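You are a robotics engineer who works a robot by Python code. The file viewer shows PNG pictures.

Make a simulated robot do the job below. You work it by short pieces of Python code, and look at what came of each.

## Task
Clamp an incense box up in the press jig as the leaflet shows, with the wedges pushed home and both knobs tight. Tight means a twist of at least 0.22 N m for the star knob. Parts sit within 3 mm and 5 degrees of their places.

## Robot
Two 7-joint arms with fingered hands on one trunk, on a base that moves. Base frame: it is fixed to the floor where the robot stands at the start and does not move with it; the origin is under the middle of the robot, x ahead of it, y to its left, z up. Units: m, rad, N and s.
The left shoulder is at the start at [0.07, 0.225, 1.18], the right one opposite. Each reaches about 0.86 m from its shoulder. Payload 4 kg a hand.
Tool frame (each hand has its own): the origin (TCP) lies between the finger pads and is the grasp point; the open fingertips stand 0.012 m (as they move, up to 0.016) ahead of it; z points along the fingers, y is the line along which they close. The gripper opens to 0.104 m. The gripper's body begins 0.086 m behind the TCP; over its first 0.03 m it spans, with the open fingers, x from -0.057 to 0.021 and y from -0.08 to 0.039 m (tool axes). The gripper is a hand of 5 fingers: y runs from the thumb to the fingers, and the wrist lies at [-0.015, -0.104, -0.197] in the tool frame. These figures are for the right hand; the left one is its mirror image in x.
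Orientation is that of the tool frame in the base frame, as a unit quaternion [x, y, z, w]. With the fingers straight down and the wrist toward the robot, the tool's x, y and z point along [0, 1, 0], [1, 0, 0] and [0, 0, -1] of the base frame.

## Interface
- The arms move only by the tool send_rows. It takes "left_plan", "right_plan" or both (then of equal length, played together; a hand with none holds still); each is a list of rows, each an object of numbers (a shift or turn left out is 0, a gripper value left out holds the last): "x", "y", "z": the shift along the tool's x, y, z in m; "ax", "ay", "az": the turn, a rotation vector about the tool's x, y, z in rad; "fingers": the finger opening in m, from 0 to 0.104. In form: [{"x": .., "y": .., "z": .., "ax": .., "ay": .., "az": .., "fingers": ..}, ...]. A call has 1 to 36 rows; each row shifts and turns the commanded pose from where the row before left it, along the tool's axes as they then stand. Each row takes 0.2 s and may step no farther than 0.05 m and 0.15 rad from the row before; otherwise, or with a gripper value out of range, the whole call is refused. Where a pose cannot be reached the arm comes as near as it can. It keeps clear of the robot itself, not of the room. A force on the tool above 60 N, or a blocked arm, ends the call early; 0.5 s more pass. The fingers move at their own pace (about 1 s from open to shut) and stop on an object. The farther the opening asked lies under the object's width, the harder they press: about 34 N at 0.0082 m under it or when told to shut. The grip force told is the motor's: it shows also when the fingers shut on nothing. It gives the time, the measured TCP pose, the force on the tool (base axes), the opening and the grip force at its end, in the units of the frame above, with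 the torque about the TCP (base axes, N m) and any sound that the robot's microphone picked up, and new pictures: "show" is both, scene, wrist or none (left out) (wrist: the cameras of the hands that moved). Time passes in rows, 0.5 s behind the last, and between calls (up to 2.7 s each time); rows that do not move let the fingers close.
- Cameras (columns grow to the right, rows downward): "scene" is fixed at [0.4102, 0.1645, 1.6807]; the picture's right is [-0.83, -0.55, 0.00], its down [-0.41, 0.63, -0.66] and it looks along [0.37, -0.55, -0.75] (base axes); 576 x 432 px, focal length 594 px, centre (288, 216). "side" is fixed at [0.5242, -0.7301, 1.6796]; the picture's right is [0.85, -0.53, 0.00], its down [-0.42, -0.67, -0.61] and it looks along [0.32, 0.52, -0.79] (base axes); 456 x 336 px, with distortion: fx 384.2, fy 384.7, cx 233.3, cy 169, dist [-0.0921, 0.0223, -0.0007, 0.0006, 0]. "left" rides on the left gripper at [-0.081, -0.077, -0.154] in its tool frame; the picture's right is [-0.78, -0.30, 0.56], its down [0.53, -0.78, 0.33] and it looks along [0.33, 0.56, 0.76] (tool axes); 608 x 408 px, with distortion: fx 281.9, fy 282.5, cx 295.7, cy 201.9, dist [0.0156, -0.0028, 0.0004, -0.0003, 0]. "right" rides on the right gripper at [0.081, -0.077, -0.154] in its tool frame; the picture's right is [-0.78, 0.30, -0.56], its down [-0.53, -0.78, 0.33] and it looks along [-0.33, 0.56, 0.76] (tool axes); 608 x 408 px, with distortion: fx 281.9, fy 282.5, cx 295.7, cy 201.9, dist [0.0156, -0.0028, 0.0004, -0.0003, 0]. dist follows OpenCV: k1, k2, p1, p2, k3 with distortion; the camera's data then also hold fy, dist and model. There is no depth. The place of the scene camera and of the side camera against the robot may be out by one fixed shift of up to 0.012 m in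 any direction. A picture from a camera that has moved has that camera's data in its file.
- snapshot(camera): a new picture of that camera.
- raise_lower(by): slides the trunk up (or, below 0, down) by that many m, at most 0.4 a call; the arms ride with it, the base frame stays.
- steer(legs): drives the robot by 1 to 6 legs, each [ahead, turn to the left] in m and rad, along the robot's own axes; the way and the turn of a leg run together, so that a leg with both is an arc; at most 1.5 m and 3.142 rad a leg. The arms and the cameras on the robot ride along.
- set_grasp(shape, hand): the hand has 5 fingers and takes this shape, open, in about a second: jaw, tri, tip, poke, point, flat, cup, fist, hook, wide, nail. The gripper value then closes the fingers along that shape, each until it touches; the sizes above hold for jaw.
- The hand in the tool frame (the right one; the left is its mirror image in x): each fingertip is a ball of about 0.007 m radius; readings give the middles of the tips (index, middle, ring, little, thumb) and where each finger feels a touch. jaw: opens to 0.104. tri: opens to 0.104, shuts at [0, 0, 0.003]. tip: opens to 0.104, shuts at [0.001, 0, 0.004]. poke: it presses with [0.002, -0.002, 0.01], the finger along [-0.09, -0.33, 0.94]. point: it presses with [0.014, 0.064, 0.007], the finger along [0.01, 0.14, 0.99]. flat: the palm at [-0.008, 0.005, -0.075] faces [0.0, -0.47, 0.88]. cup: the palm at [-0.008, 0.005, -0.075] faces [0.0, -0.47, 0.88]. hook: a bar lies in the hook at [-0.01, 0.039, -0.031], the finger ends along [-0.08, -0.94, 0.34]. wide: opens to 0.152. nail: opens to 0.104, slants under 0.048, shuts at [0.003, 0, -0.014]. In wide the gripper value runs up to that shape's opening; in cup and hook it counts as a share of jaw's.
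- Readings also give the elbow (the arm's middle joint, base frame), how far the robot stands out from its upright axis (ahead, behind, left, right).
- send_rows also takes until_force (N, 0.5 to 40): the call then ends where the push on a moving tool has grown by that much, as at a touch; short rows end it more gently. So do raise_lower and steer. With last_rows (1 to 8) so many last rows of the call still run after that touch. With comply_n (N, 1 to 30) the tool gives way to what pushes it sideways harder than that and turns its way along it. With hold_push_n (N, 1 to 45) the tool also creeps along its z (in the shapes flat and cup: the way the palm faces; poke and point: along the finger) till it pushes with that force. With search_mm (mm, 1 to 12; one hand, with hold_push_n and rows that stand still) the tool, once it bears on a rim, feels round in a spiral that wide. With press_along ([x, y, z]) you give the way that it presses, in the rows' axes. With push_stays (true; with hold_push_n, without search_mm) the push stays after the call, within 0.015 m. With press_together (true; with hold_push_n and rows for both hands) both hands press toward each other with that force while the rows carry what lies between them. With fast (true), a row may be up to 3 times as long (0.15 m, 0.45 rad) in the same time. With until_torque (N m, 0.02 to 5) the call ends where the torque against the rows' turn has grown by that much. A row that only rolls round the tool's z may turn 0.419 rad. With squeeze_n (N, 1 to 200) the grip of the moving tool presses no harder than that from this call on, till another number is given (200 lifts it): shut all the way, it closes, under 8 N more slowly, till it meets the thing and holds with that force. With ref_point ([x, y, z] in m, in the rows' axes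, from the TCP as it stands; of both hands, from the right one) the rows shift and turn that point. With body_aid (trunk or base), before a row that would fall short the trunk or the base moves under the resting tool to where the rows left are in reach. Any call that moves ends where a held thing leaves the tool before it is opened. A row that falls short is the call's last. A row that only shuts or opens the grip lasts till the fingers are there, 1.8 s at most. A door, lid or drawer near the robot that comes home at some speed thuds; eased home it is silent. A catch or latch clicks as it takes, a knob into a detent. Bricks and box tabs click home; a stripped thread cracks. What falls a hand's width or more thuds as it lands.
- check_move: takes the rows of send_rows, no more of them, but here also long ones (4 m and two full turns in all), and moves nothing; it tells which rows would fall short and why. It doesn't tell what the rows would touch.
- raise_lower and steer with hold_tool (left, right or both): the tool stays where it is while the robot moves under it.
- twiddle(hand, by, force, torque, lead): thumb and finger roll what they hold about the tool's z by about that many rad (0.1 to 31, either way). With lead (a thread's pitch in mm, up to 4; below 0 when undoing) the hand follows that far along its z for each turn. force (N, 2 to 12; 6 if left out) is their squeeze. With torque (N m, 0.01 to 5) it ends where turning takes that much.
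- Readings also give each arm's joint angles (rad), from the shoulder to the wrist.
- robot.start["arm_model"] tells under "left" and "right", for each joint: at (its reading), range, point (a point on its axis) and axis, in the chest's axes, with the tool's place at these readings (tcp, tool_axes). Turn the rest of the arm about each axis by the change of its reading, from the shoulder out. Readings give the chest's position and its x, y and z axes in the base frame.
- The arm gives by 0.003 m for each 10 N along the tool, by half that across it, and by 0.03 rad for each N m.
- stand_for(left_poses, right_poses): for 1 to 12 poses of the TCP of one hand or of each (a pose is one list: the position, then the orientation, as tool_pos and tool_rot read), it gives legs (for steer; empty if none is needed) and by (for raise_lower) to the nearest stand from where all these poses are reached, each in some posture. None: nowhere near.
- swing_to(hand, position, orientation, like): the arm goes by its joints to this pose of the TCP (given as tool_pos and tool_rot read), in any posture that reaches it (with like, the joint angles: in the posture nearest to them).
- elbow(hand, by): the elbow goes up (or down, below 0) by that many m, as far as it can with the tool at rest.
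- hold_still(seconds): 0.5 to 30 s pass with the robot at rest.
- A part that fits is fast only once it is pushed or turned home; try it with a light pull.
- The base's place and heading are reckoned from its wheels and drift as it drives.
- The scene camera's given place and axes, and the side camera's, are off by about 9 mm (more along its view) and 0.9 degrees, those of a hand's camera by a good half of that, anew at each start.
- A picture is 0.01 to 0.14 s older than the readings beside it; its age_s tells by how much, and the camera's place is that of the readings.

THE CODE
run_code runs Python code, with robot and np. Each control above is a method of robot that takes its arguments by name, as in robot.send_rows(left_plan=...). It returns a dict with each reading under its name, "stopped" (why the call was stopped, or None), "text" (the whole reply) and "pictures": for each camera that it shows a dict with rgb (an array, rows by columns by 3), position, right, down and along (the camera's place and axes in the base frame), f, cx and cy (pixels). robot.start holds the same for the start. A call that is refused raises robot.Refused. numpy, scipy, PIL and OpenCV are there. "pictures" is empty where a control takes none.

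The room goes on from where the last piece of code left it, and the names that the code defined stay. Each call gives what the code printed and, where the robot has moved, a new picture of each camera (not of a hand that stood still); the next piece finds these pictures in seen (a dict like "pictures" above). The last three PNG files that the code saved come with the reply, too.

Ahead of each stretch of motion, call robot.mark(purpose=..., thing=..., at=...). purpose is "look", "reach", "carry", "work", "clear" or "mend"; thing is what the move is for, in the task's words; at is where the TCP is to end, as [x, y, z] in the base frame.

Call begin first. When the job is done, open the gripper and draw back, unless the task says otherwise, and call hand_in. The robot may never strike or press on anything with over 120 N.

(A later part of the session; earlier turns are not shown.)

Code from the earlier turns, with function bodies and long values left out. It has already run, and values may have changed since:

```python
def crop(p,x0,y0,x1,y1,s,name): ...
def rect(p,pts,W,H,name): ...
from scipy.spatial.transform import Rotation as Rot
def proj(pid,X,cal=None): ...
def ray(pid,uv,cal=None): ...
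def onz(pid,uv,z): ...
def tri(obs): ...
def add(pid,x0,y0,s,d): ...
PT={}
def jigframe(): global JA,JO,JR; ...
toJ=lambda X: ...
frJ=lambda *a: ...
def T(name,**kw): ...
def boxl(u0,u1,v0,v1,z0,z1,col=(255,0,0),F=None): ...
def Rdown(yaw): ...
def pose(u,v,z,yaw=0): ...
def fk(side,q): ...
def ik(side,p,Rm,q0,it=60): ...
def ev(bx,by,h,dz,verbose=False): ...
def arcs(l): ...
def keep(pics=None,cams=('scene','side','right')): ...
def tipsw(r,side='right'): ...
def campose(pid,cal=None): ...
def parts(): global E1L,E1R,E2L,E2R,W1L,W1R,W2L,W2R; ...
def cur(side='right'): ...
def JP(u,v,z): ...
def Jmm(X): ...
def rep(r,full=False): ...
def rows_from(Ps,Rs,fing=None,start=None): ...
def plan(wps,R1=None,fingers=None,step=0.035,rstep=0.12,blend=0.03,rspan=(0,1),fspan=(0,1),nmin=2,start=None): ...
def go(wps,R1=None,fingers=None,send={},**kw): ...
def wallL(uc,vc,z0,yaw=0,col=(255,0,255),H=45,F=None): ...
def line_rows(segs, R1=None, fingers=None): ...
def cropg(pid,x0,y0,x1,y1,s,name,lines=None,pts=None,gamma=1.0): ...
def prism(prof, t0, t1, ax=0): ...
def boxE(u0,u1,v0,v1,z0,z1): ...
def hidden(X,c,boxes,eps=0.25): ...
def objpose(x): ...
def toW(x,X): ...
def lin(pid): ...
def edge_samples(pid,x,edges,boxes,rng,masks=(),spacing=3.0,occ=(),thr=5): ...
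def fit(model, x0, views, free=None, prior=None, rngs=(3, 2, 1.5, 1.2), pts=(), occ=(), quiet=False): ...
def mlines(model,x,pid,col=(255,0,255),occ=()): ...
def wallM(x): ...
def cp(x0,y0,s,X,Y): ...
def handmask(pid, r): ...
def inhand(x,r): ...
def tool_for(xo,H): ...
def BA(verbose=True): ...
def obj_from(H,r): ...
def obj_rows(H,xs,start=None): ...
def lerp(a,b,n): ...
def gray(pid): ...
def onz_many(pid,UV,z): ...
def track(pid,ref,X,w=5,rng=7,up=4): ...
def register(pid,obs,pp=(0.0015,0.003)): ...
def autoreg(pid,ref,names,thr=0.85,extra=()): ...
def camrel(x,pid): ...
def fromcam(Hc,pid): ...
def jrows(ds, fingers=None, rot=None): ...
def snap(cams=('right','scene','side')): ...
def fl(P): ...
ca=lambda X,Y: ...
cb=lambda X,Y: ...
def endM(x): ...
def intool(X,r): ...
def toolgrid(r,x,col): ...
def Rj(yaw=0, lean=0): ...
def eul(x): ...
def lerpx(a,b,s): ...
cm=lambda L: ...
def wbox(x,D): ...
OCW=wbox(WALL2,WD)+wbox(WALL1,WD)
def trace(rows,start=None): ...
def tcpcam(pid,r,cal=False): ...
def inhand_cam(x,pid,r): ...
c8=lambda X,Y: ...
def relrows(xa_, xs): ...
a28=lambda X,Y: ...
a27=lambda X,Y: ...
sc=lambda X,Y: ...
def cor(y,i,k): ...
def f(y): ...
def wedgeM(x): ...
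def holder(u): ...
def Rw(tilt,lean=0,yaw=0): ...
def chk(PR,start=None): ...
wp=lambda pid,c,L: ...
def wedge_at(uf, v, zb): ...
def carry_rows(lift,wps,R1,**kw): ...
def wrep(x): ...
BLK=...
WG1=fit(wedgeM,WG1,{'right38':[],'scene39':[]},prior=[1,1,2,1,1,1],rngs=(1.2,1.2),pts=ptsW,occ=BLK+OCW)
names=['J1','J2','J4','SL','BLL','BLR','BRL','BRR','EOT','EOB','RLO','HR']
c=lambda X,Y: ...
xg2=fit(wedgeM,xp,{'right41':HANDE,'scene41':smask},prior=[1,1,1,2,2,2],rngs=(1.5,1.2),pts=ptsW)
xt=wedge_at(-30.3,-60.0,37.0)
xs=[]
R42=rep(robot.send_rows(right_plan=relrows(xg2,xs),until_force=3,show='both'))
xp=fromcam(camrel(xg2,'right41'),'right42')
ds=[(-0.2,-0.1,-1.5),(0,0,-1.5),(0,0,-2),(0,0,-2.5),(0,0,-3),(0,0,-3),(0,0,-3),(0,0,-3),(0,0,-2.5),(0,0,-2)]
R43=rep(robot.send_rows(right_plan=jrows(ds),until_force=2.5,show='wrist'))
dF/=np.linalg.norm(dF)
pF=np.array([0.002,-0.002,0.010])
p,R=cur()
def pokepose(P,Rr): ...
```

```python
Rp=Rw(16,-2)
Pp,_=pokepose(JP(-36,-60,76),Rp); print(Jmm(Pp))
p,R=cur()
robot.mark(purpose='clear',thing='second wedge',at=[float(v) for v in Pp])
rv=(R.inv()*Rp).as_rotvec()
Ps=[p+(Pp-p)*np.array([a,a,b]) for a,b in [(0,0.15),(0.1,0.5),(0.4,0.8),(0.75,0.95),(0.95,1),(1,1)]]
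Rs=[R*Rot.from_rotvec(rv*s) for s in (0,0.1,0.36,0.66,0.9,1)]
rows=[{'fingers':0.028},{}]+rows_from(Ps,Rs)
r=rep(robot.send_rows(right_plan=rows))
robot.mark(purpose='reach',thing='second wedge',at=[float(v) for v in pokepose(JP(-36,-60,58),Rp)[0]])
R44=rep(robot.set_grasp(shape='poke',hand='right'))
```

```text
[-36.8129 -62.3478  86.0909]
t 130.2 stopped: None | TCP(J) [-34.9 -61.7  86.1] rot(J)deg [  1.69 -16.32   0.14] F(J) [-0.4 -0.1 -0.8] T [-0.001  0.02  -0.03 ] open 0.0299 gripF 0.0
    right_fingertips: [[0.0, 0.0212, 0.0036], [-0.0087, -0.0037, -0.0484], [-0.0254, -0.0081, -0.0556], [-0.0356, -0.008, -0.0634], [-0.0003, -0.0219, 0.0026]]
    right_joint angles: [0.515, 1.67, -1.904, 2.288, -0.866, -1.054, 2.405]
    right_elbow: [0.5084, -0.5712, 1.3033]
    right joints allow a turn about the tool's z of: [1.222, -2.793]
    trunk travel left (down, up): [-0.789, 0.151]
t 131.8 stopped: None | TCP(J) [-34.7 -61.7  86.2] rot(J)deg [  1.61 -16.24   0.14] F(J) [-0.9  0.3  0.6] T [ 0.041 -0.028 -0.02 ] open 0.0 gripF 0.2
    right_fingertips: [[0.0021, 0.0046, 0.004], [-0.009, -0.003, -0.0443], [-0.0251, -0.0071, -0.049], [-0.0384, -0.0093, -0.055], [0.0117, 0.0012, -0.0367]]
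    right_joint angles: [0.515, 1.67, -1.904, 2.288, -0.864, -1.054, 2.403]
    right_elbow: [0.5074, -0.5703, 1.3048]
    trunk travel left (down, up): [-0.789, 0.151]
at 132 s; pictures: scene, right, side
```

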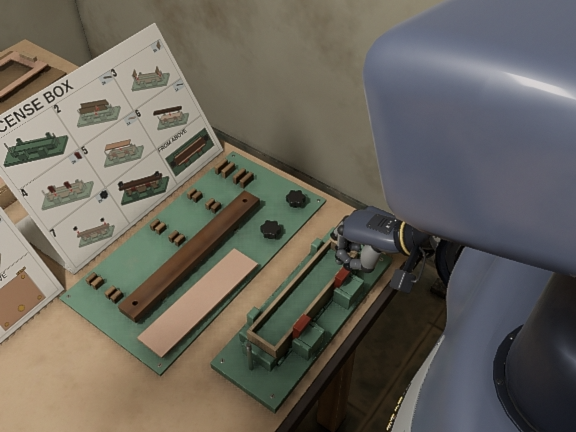

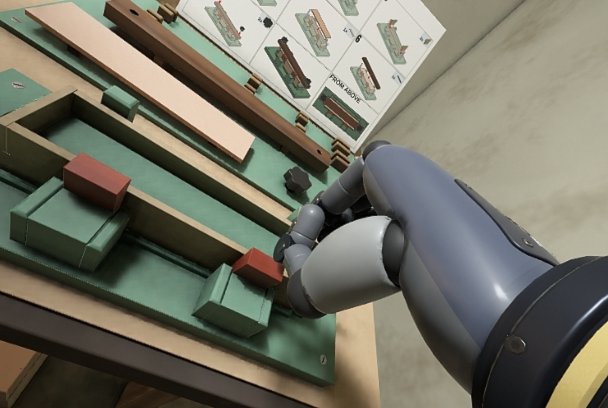

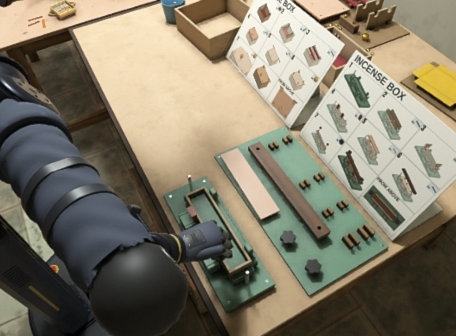

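```python
n=keep(); print(n)
autoreg('right44','right41',['J4','BLL','BLR','BRL','BRR','HR','K1','HL','J1','T2'],thr=0.85)
WG2=WG1.copy(); WG2[1]-=120
cropg('right44',0,120,170,290,7,'a.png',pts=[PT[k] for k in names],lines=mlines(wedgeM,WG1,'right44',occ=BLK),gamma=0.6)
cropg('right44',180,215,345,380,7,'b.png',pts=[PT[k] for k in names],lines=mlines(wedgeM,WG2,'right44',occ=BLK),gamma=0.6)
print(Jmm(tipsw(R44)))
```

```text
kept ['scene44', 'side44', 'right44']
44
[('J4', 0.89), ('BLL', 0.95), ('BRL', 0.93), ('HR', 0.98)]
reg right44 shift(J,mm) [0.2 0.3 0.3] rot mrad [ 0.7 -1.4 -1.6] res [0.1 0.2 0.4 0.1]
[[ -29.1525  -59.4724   83.7519]
 [ -49.8838  -71.9123  127.676 ]
 [ -55.0326  -88.1314  130.5986]
 [ -58.7384 -101.5911  135.377 ]
 [ -43.8573  -51.0138  122.1242]]
at 132 s; pictures: a.png, b.png
```

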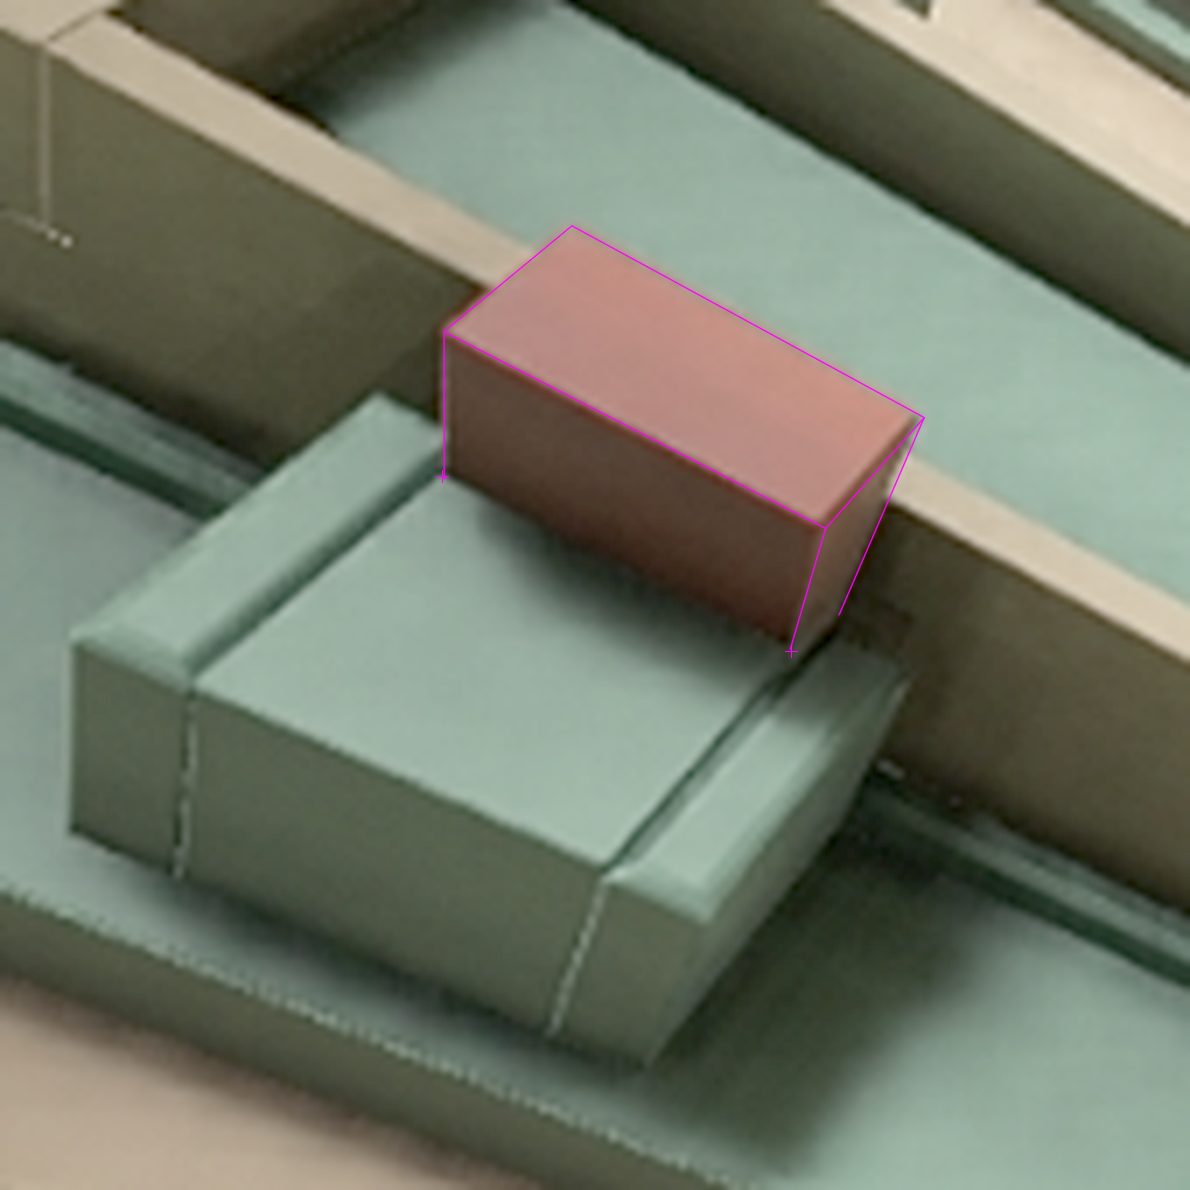

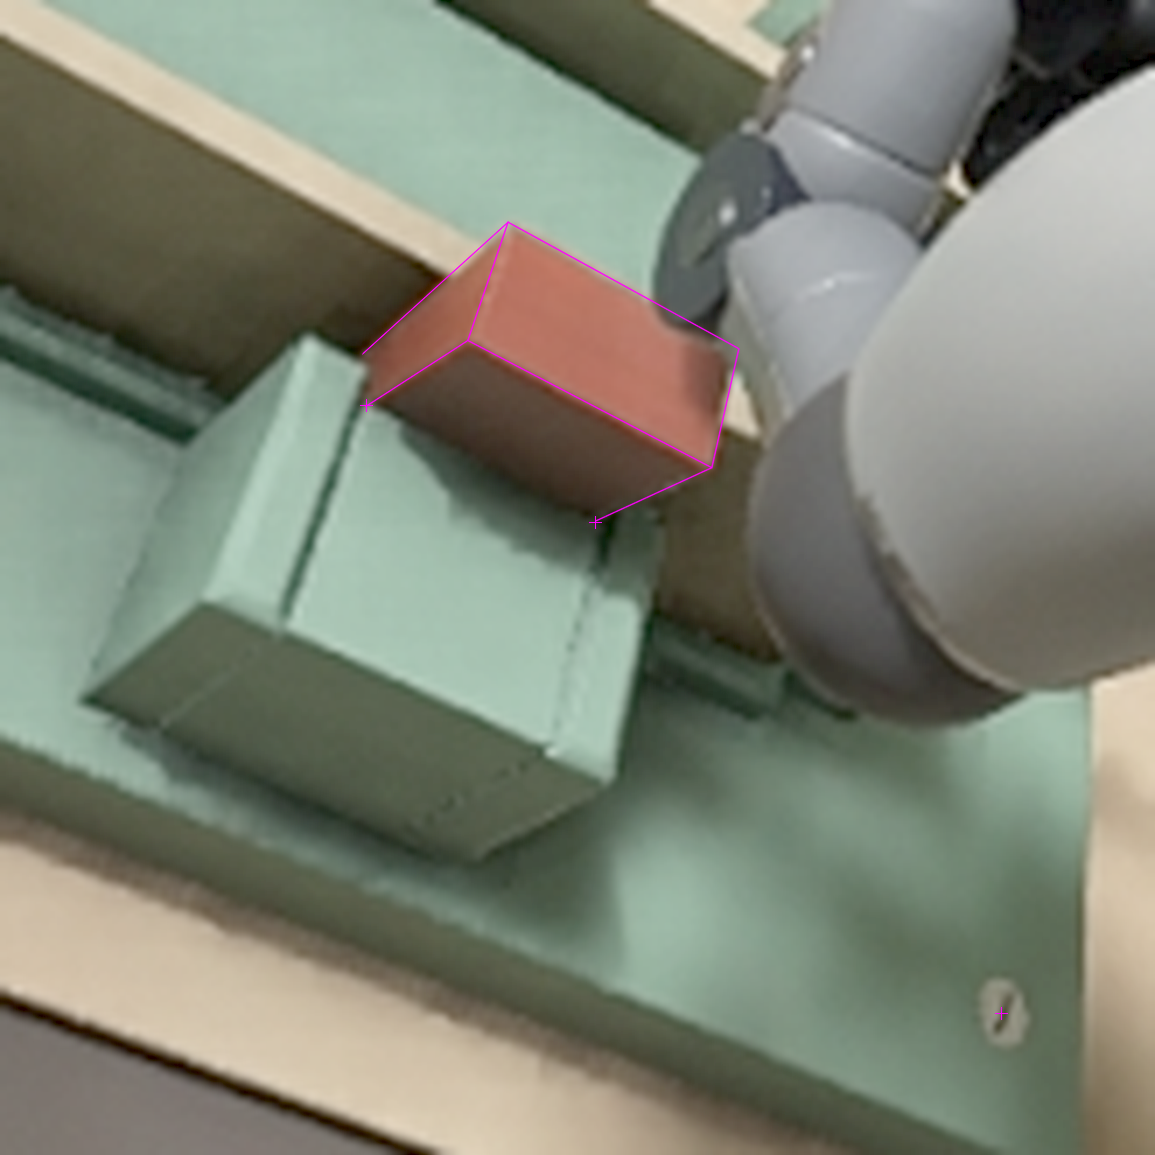

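```python
cropg('right28',220,25,325,115,13,'a.png',gamma=0.8)
cropg('right28',235,105,335,195,13,'b.png',gamma=0.8)
```

```text
at 132 s; pictures: a.png, b.png
```

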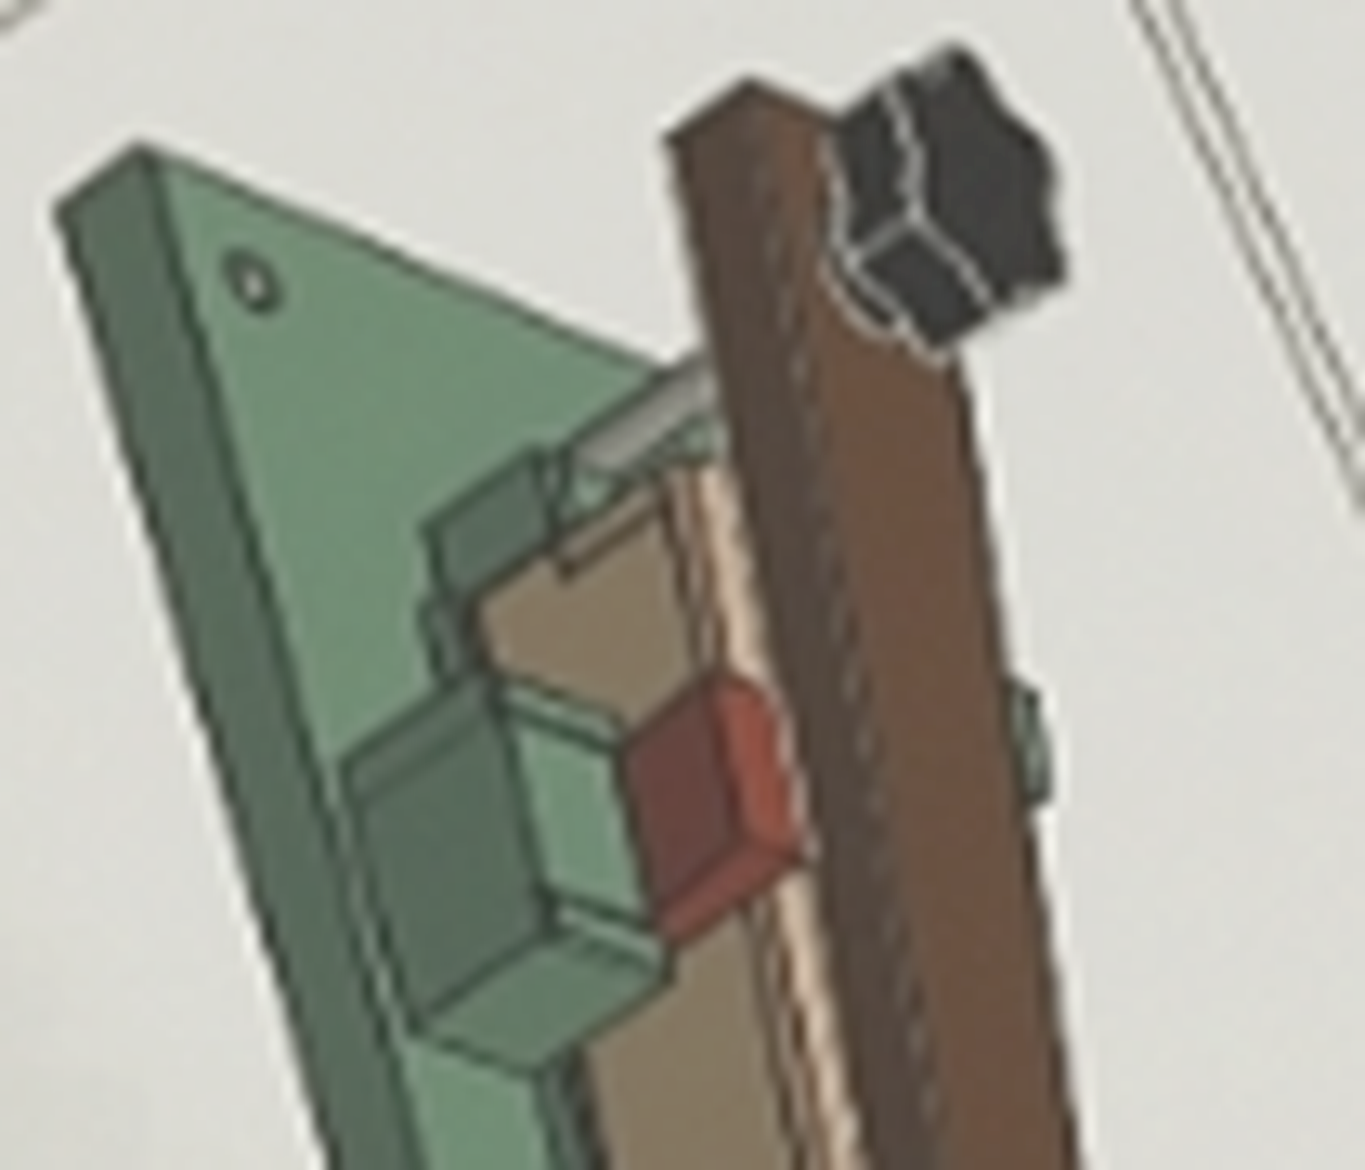

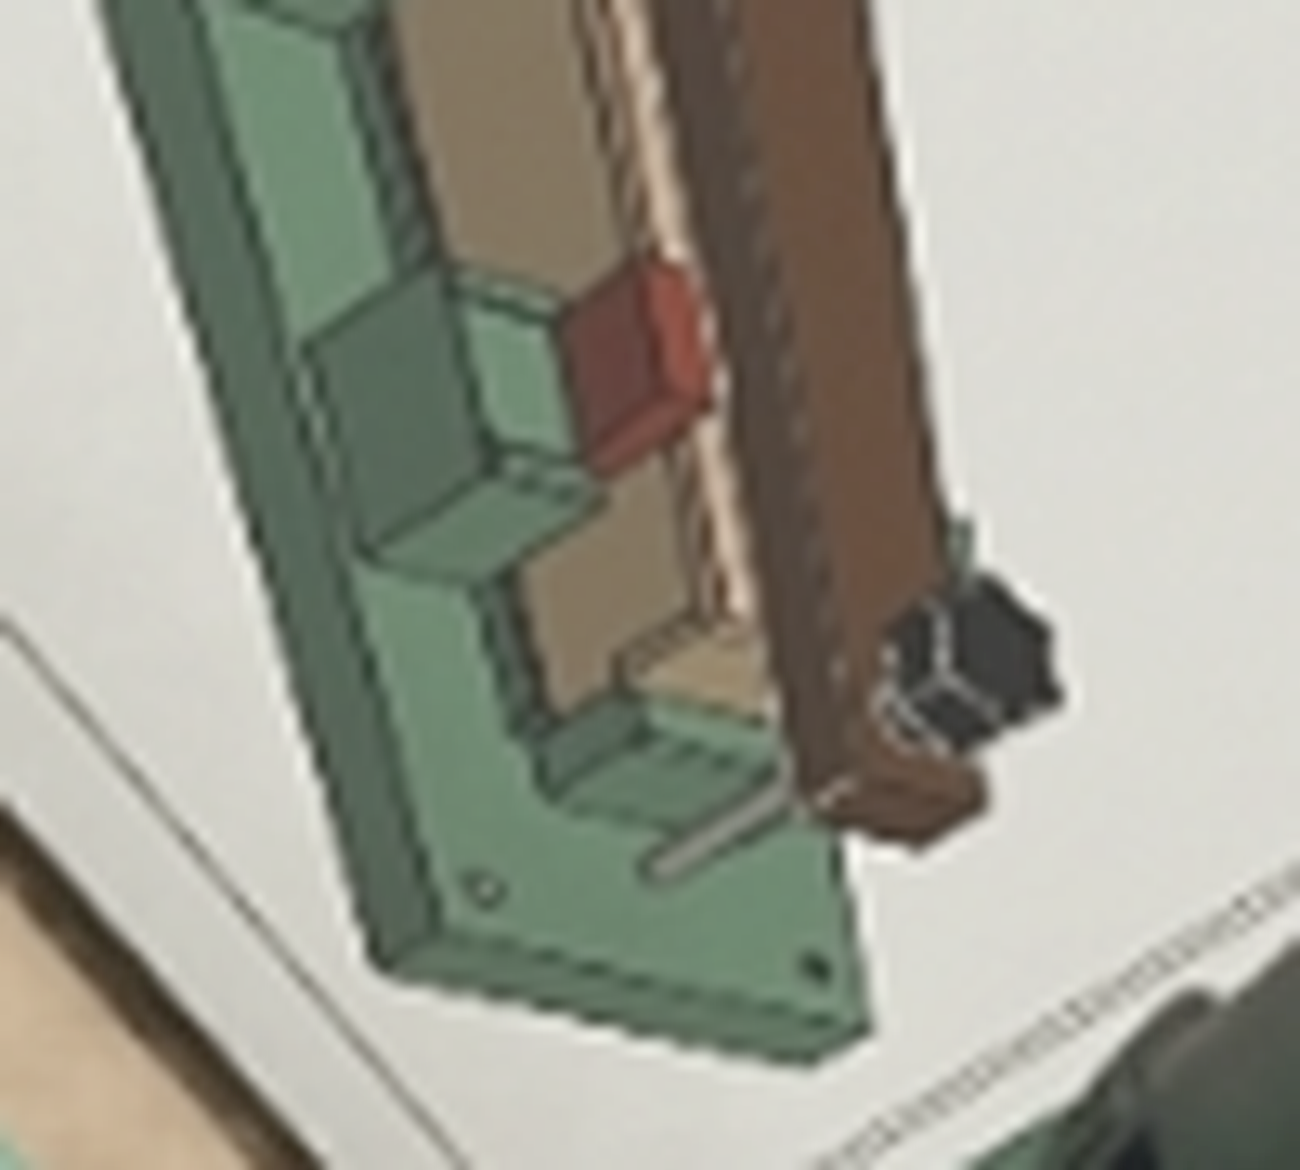

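```python
tip=Jmm(tipsw(R44))[0]+(Jmm(tcpcam('right44',R44,True))-Jmm(cur()[0])); print(tip)
d=np.array([-36.2,-60.0,58+7+2.5])-tip; print(d)
robot.mark(purpose='work',thing='second wedge',at=[float(v) for v in cur()[0]+JR@(d+[0,0,-3])/1000])
rows=jrows([d*[0.45,0.45,0.2],d*[0.45,0.45,0.35],d*[0.1,0.1,0.3],d*[0,0,0.15]]+[(0,0,-2)]*3+[(0,0,-1.5)]*10)
R45=rep(robot.send_rows(right_plan=rows,until_force=30,show='wrist'))
```

```text
[-29.7071 -60.113   84.5091]
[ -6.4929   0.113  -17.0091]
t 135.5 stopped: stopped in row 16 (right hand): the force on the tool changed by as much as was asked; the commanded pose now lies on the row's line, as far along as the tool got | TCP(J) [-41.9 -62.   65.4] rot(J)deg [  2.27 -16.88   0.05] F(J) [-1.  -1.8  5.4] T [ 0.013 -0.07   0.02 ] open 0.0 gripF 0.0
    right_fingertips: [[0.0017, 0.0023, 0.0031], [-0.0089, -0.0036, -0.0466], [-0.0249, -0.007, -0.0544], [-0.037, -0.0082, -0.0608], [0.0058, -0.0024, -0.0415]]
    right_touch: [[0.0046, 0.0039, 0.0101], -, -, -, -]
    right_joint angles: [0.48, 1.602, -1.925, 2.225, -0.913, -1.107, 2.464]
    right_elbow: [0.5185, -0.5688, 1.2844]
    right joints allow a turn about the tool's z of: [1.222, -1.396]
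    trunk travel left (down, up): [-0.789, 0.151]
    stopped in row 16 (right hand): the force on the tool changed by as much as was asked; the commanded pose now lies on the row's line, as far along as the tool got
at 136 s; pictures: scene, right, side
```

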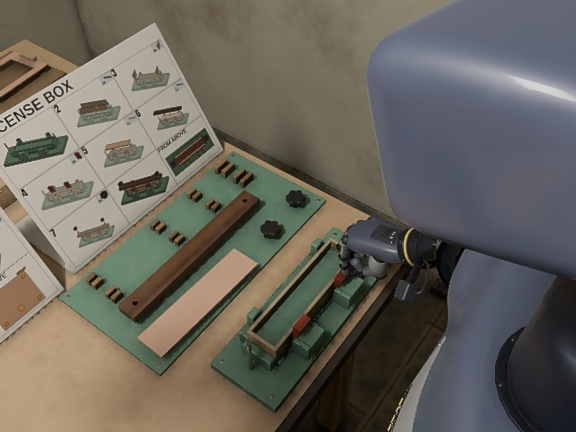

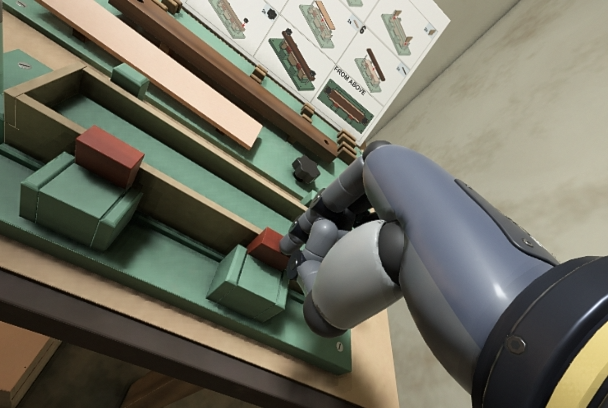

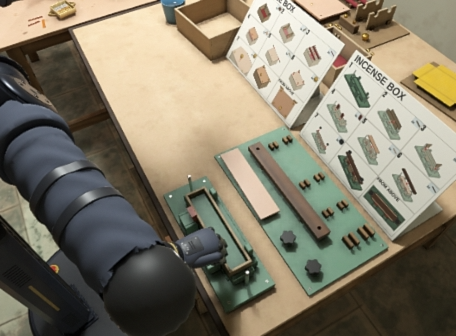

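```python
n=keep(); print(n); print(R45['text'])
autoreg('right45','right44',['J4','BLL','BLR','BRL','BRR','HR','K1','HL','J1','T2'],thr=0.85)
cropg('right45',0,100,170,270,7,'a.png',pts=[PT[k] for k in names],lines=mlines(wedgeM,WG1,'right45',occ=BLK),gamma=0.6)
cropg('right45',200,205,320,325,10,'b.png',pts=[PT[k] for k in names],lines=mlines(wedgeM,WG2,'right45',occ=BLK),gamma=0.6)
print(Jmm(tipsw(R45)),Jmm(tcpcam('right45',R45,True)))
```

```text
kept ['scene45', 'side45', 'right45']
45
time: 135.5
left_tool_pos: [0.8697, 0.1495, 1.2502]
left_tool_rot: [0.621, 0.784, 0.0, 0.0]
left_contact_force: [-0.3, 0.5, 0.3]
left_wrist_torque: [0.0, -0.02, 0.0]
left_opening: 0.1038
left_gripper_force: 0.0
left_shape: jaw
left_fingertips: [[-0.0056, 0.0582, 0.0027], [0.0118, 0.0592, 0.0046], [0.028, 0.0596, 0.0004], [0.043, 0.057, -0.0192], [-0.0004, -0.0591, 0.0022]]
left_joint angles: [1.353, 0.243, -0.773, 1.691, 0.702, -2.009, 0.887]
left_elbow: [0.637, 0.3275, 1.2386]
right_tool_pos: [0.6726, -0.3838, 0.8637]
right_tool_rot: [0.712, 0.686, 0.116, 0.092]
right_contact_force: [-1.1, -1.8, 5.4]
right_wrist_torque: [0.01, -0.07, 0.02]
right_opening: 0.0
right_gripper_force: 0.0
right_shape: poke
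right_fingertips: [[0.0017, 0.0023, 0.0031], [-0.0089, -0.0036, -0.0466], [-0.0249, -0.007, -0.0544], [-0.037, -0.0082, -0.0608], [0.0058, -0.0024, -0.0415]]
right_touch: [[0.0046, 0.0039, 0.0101], -, -, -, -]
right_joint angles: [0.48, 1.602, -1.925, 2.225, -0.913, -1.107, 2.464]
right_elbow: [0.5185, -0.5688, 1.2844]
right joints allow a turn about the tool's z of: [1.222, -1.396]
trunk travel left (down, up): [-0.789, 0.151]
robot x, y, heading: [0.326, -0.0458, 0.239]
stands out: [0.65, 0.27, 0.364, 0.622]
chest position: [0.3239, -0.0431, 1.2929]
chest axes: [[0.9732, 0.23, 0.0011], [-0.23, 0.9732, -0.0007], [-0.0012, 0.0004, 1.0]]
stopped in row 16 (right hand): the force on the tool changed by as much as was asked; the commanded pose now lies on the row's line, as far along as the tool got
[('J4', 0.87), ('BLL', 0.99), ('BLR', 0.88), ('BRL', 0.98), ('BRR', 0.93), ('HR', 0.98), ('K1', 0.95), ('J1', 0.89)]
reg right45 shift(J,mm) [-0.3  0.1  0.3] rot mrad [-1.   2.  -1.7] res [0.4 0.2 0.2 0.2 0.6 0.3 0.1 0.4]
[[ -38.7795  -60.142    63.2167]
 [ -58.7808  -72.656   108.6106]
 [ -64.1907  -88.9331  114.4577]
 [ -67.1153 -101.2691  119.7569]
 [ -56.2511  -57.7732  104.6557]] [-42.3441 -62.1967  66.2017]
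at 136 s; pictures: a.png, b.png
```

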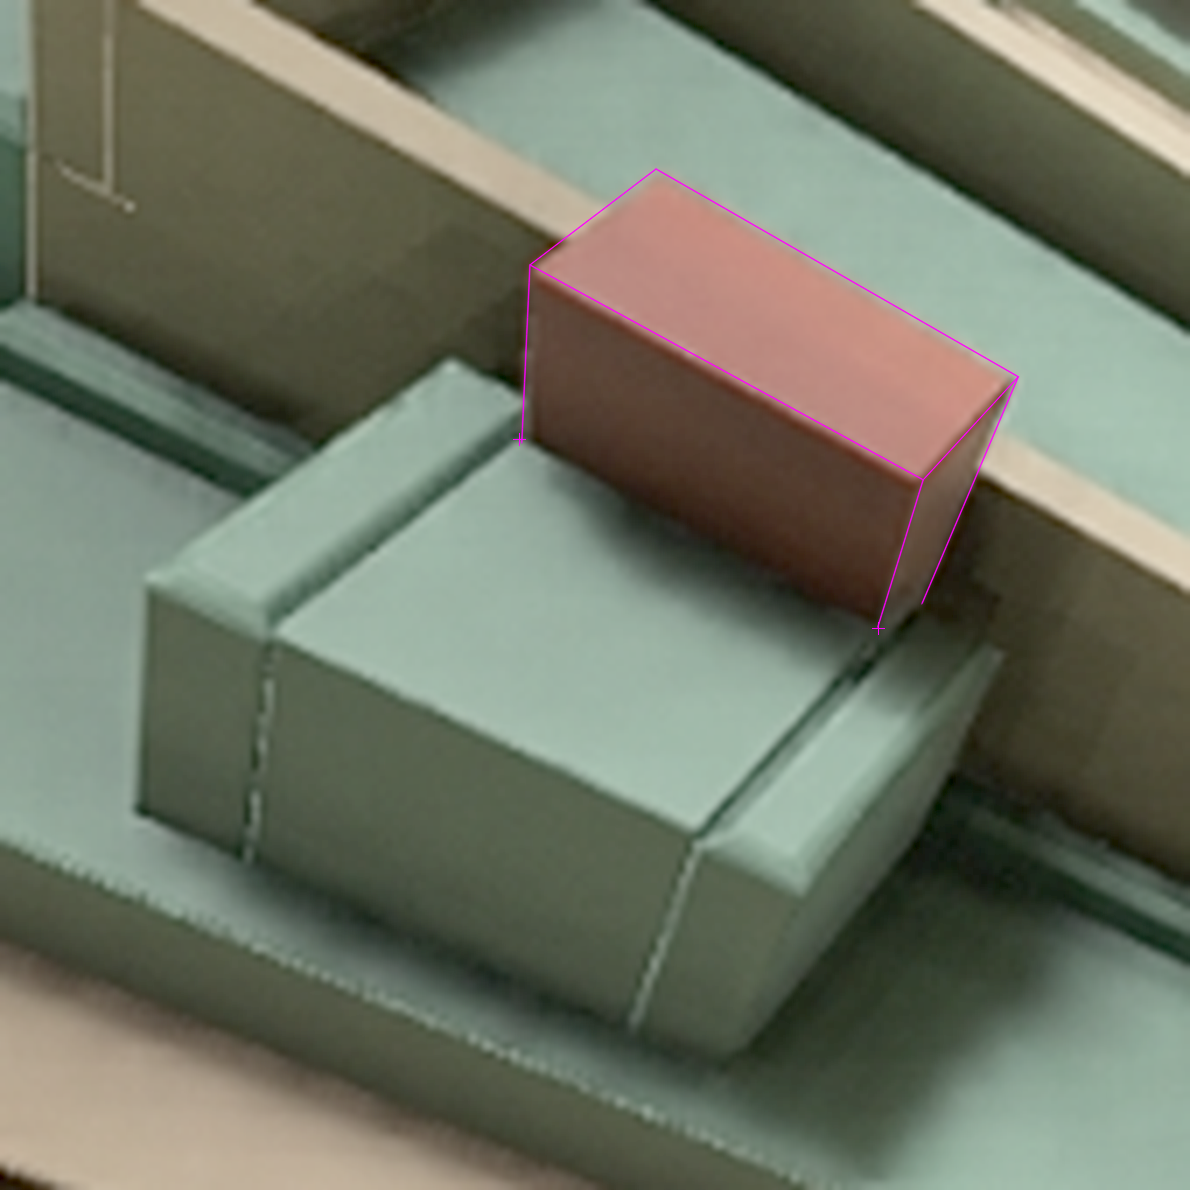

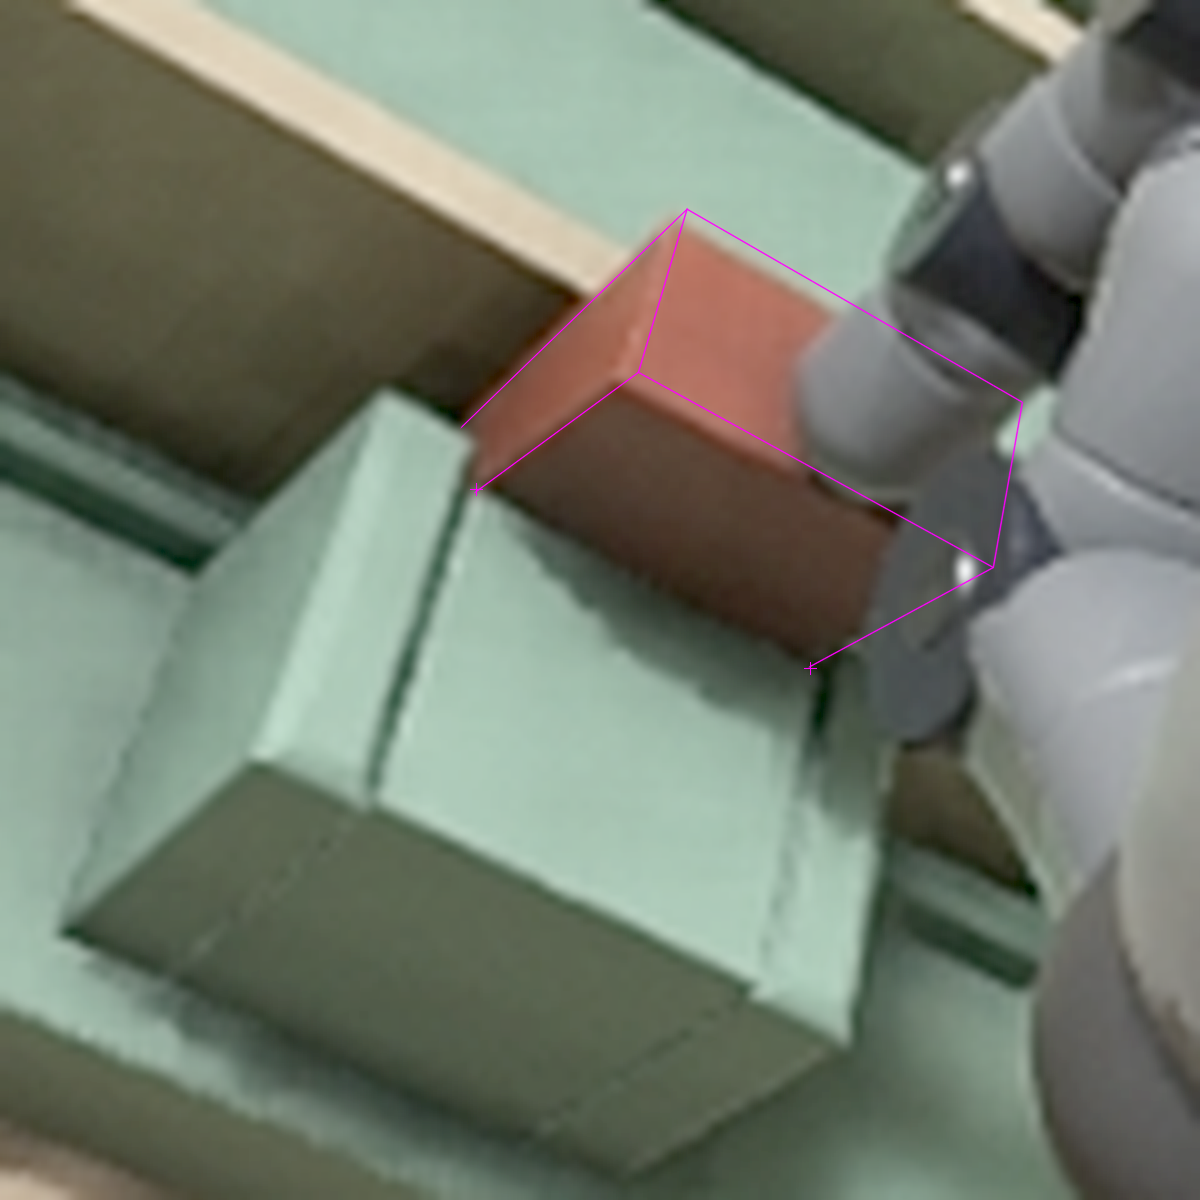

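```python
def wedge_h(pid,x0,mask=()):
    return fit(wedgeM,x0,{pid:list(mask)},free=[1,2],prior=[1,1,3,1,1,1],rngs=(2,1.5,1.2),occ=BLK+OCW)
m44=[[cp(180,215,7,a,b).tolist() for a,b in [(630,250),(660,350),(720,360),(745,480),(760,700),(1155,700),(1155,0),(700,0)]]]
m45=[[cp(200,205,10,a,b).tolist() for a,b in [(770,380),(790,490),(860,540),(850,700),(1200,800),(1200,0),(900,100),(840,280)]]]
for pid,m in (('right44',m44),('right45',m45)):
    print(pid); wedge_h(pid,WG1,m); wedge_h(pid,WG2,m)
```

```text
right44
fit [-35.99  60.62  58.1   -0.2   -4.18   0.29] 
   sd [0.07 0.07] {'right44': 63} med res px 0.16
fit [-35.99 -59.86  57.76  -0.2   -4.18   0.29] 
   sd [0.12 0.11] {'right44': 36} med res px 0.08
right45
fit [-35.99  60.36  57.5   -0.2   -4.18   0.29] 
   sd [0.07 0.06] {'right45': 63} med res px 0.13
fit [-35.99 -59.22  56.47  -0.2   -4.18   0.29] 
   sd [0.13 0.13] {'right45': 23} med res px 0.09
at 136 s; pictures: none, as the robot has not moved
```

```python
R46=rep(robot.send_rows(right_plan=[{}]*6,hold_push_n=38,show='wrist'))
n=keep(R46['pictures'])
autoreg('right46','right45',['J4','BLL','BLR','BRL','BRR','HR','K1','HL','J1','T2'],thr=0.85)
wedge_h('right46',WG1,m45); wedge_h('right46',WG2,m45)
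print(Jmm(tipsw(R46))[0],Jmm(tcpcam('right46',R46,True)))
cropg('right46',200,205,320,325,10,'b.png',pts=[PT[k] for k in names],lines=mlines(wedgeM,WG2,'right46',occ=BLK),gamma=0.6)
```

```text
t 137.2 stopped: None | TCP(J) [-44.1 -63.4  64.8] rot(J)deg [  1.97 -18.19  -0.27] F(J) [-5.4 -4.5 38.1] T [ 0.172 -0.304 -0.02 ] open 0.0 gripF 0.0
    right_mean force: [-4.37, -3.85, 31.57]
    right_fingertips: [[0.0017, 0.0023, 0.0031], [-0.0089, -0.0036, -0.0466], [-0.0249, -0.007, -0.0544], [-0.037, -0.0082, -0.0608], [0.0058, -0.0024, -0.0415]]
    right_touch: [[0.0056, 0.0057, 0.0109], -, -, -, -]
    right_joint angles: [0.468, 1.583, -1.929, 2.208, -0.932, -1.136, 2.478]
    right_elbow: [0.5206, -0.5696, 1.278]
    right joints allow a turn about the tool's z of: [1.222, -1.396]
    trunk travel left (down, up): [-0.789, 0.151]
kept ['right46']
[('J4', 0.96), ('BLL', 0.99), ('BLR', 0.88), ('BRL', 0.99), ('BRR', 0.95), ('HR', 0.99), ('K1', 0.97), ('J1', 0.87)]
reg right46 shift(J,mm) [0.3 0.  0.4] rot mrad [-0.1  1.5 -1.8] res [0.  0.3 0.1 0.3 0.3 0.1 0.4 0.3]
fit [-35.99  60.33  57.57  -0.2   -4.18   0.29] 
   sd [0.07 0.06] {'right46': 67} med res px 0.13
fit [-35.99 -59.18  56.46  -0.2   -4.18   0.29] 
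   sd [0.12 0.13] {'right46': 21} med res px 0.08
[-40.9621 -61.6595  62.6801] [-43.5684 -62.3237  65.0162]
at 137 s; pictures: scene, side, b.png
```

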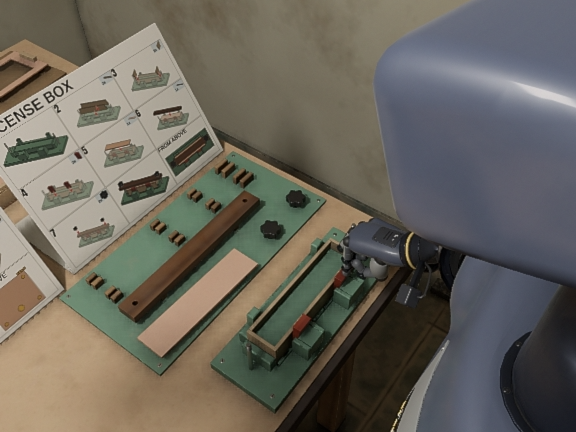

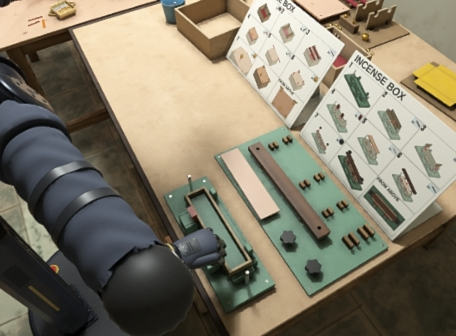

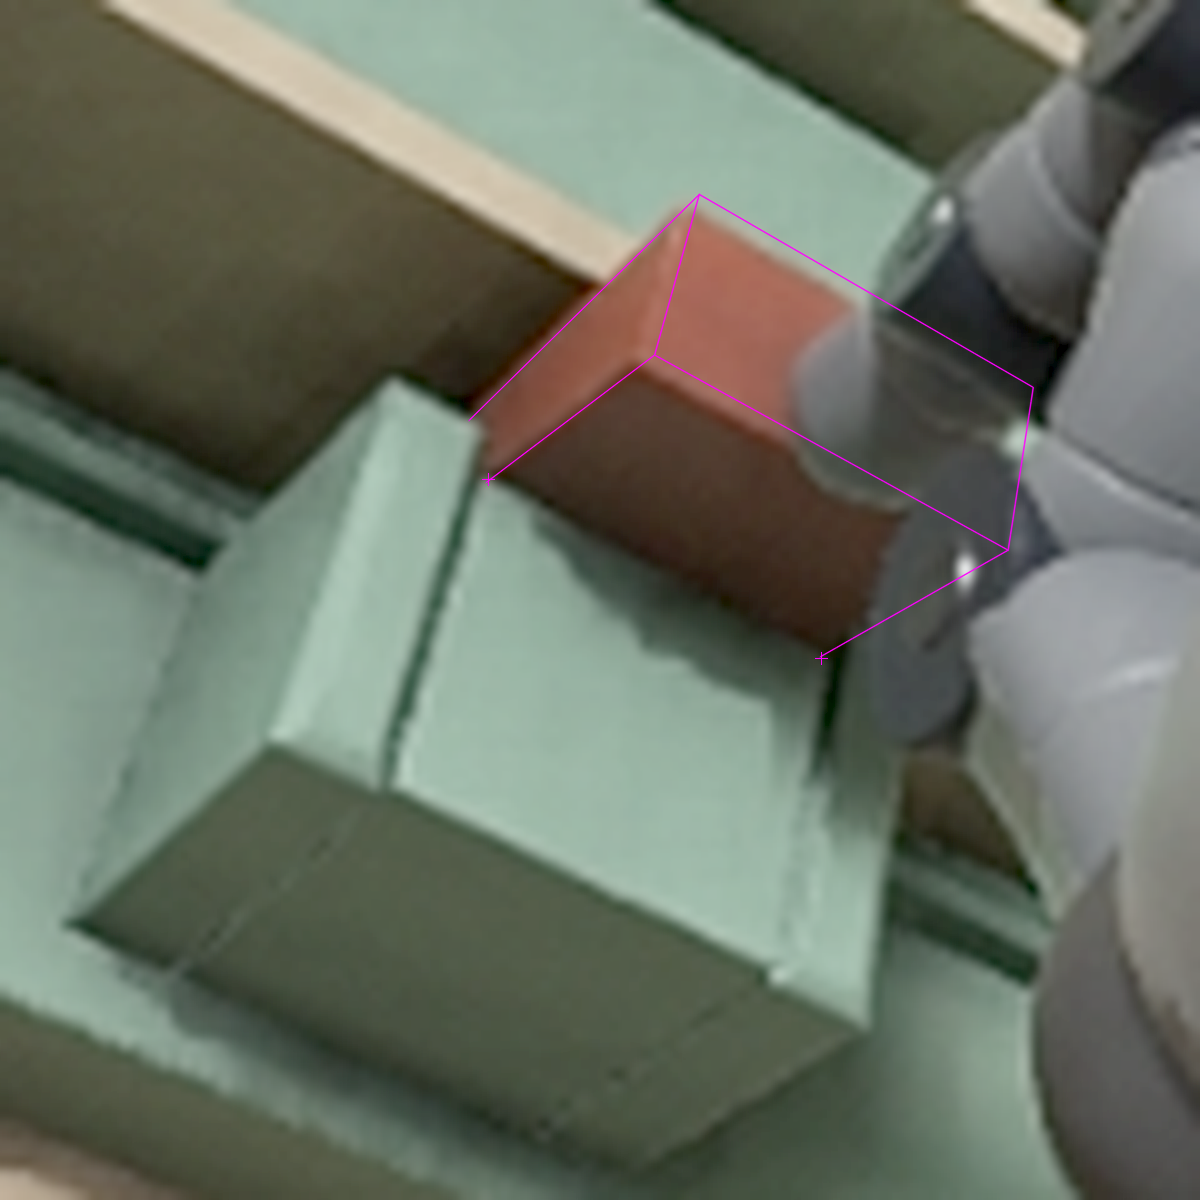

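```python
robot.mark(purpose='reach',thing='first wedge',at=[float(v) for v in JP(-40,58,67)])
rows=jrows([(0,0,8),(0,0,10),(0.5,6,7),(1,18,2),(0.7,28,0),(0.5,30,0),(0,22,-2),(0,12,-3),(0,4,-2)])
print(robot.check_move(right_plan=rows+jrows([(0,0,-25)]))['text'][:200])
R47=rep(robot.send_rows(right_plan=rows,show='wrist'))
n=keep(R47['pictures'])
print(Jmm(tipsw(R47))[0],Jmm(tcpcam('right47',R47,True)))
cropg('right47',180,190,340,350,7,'b.png',pts=[PT[k] for k in names],lines=mlines(wedgeM,WG1,'right47',occ=BLK),gamma=0.6)
```

```text
every row is in reach
right fingertips at the last pose, as now bent (base frame): [[0.68, -0.263, 0.839], [0.66, -0.275, 0.886], [0.654, -0.291, 0.892], [0.651, -0.303, 0.897], [0.663, -0.26, 0.881]]
t 139.4 stopped: None | TCP(J) [-39.   57.9  69. ] rot(J)deg [  1.86 -16.64  -0.03] F(J) [-0.3 -0.2  0.3] T [0.04  0.002 0.02 ] open 0.0 gripF 0.1
    right_fingertips: [[0.0018, 0.0002, 0.0031], [-0.0089, -0.0036, -0.0466], [-0.0249, -0.007, -0.0544], [-0.037, -0.0082, -0.0608], [0.0058, -0.0024, -0.0415]]
    right_joint angles: [0.482, 1.286, -1.827, 2.367, -0.661, -1.414, 2.121]
    right_elbow: [0.5614, -0.5409, 1.1907]
    right joints allow a turn about the tool's z of: [1.047, -1.222]
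    trunk travel left (down, up): [-0.789, 0.151]
kept ['right47']
[-37.9676  59.8412  66.1931] [-38.8099  57.2732  69.4124]
at 139 s; pictures: scene, right, left, side, b.png
```

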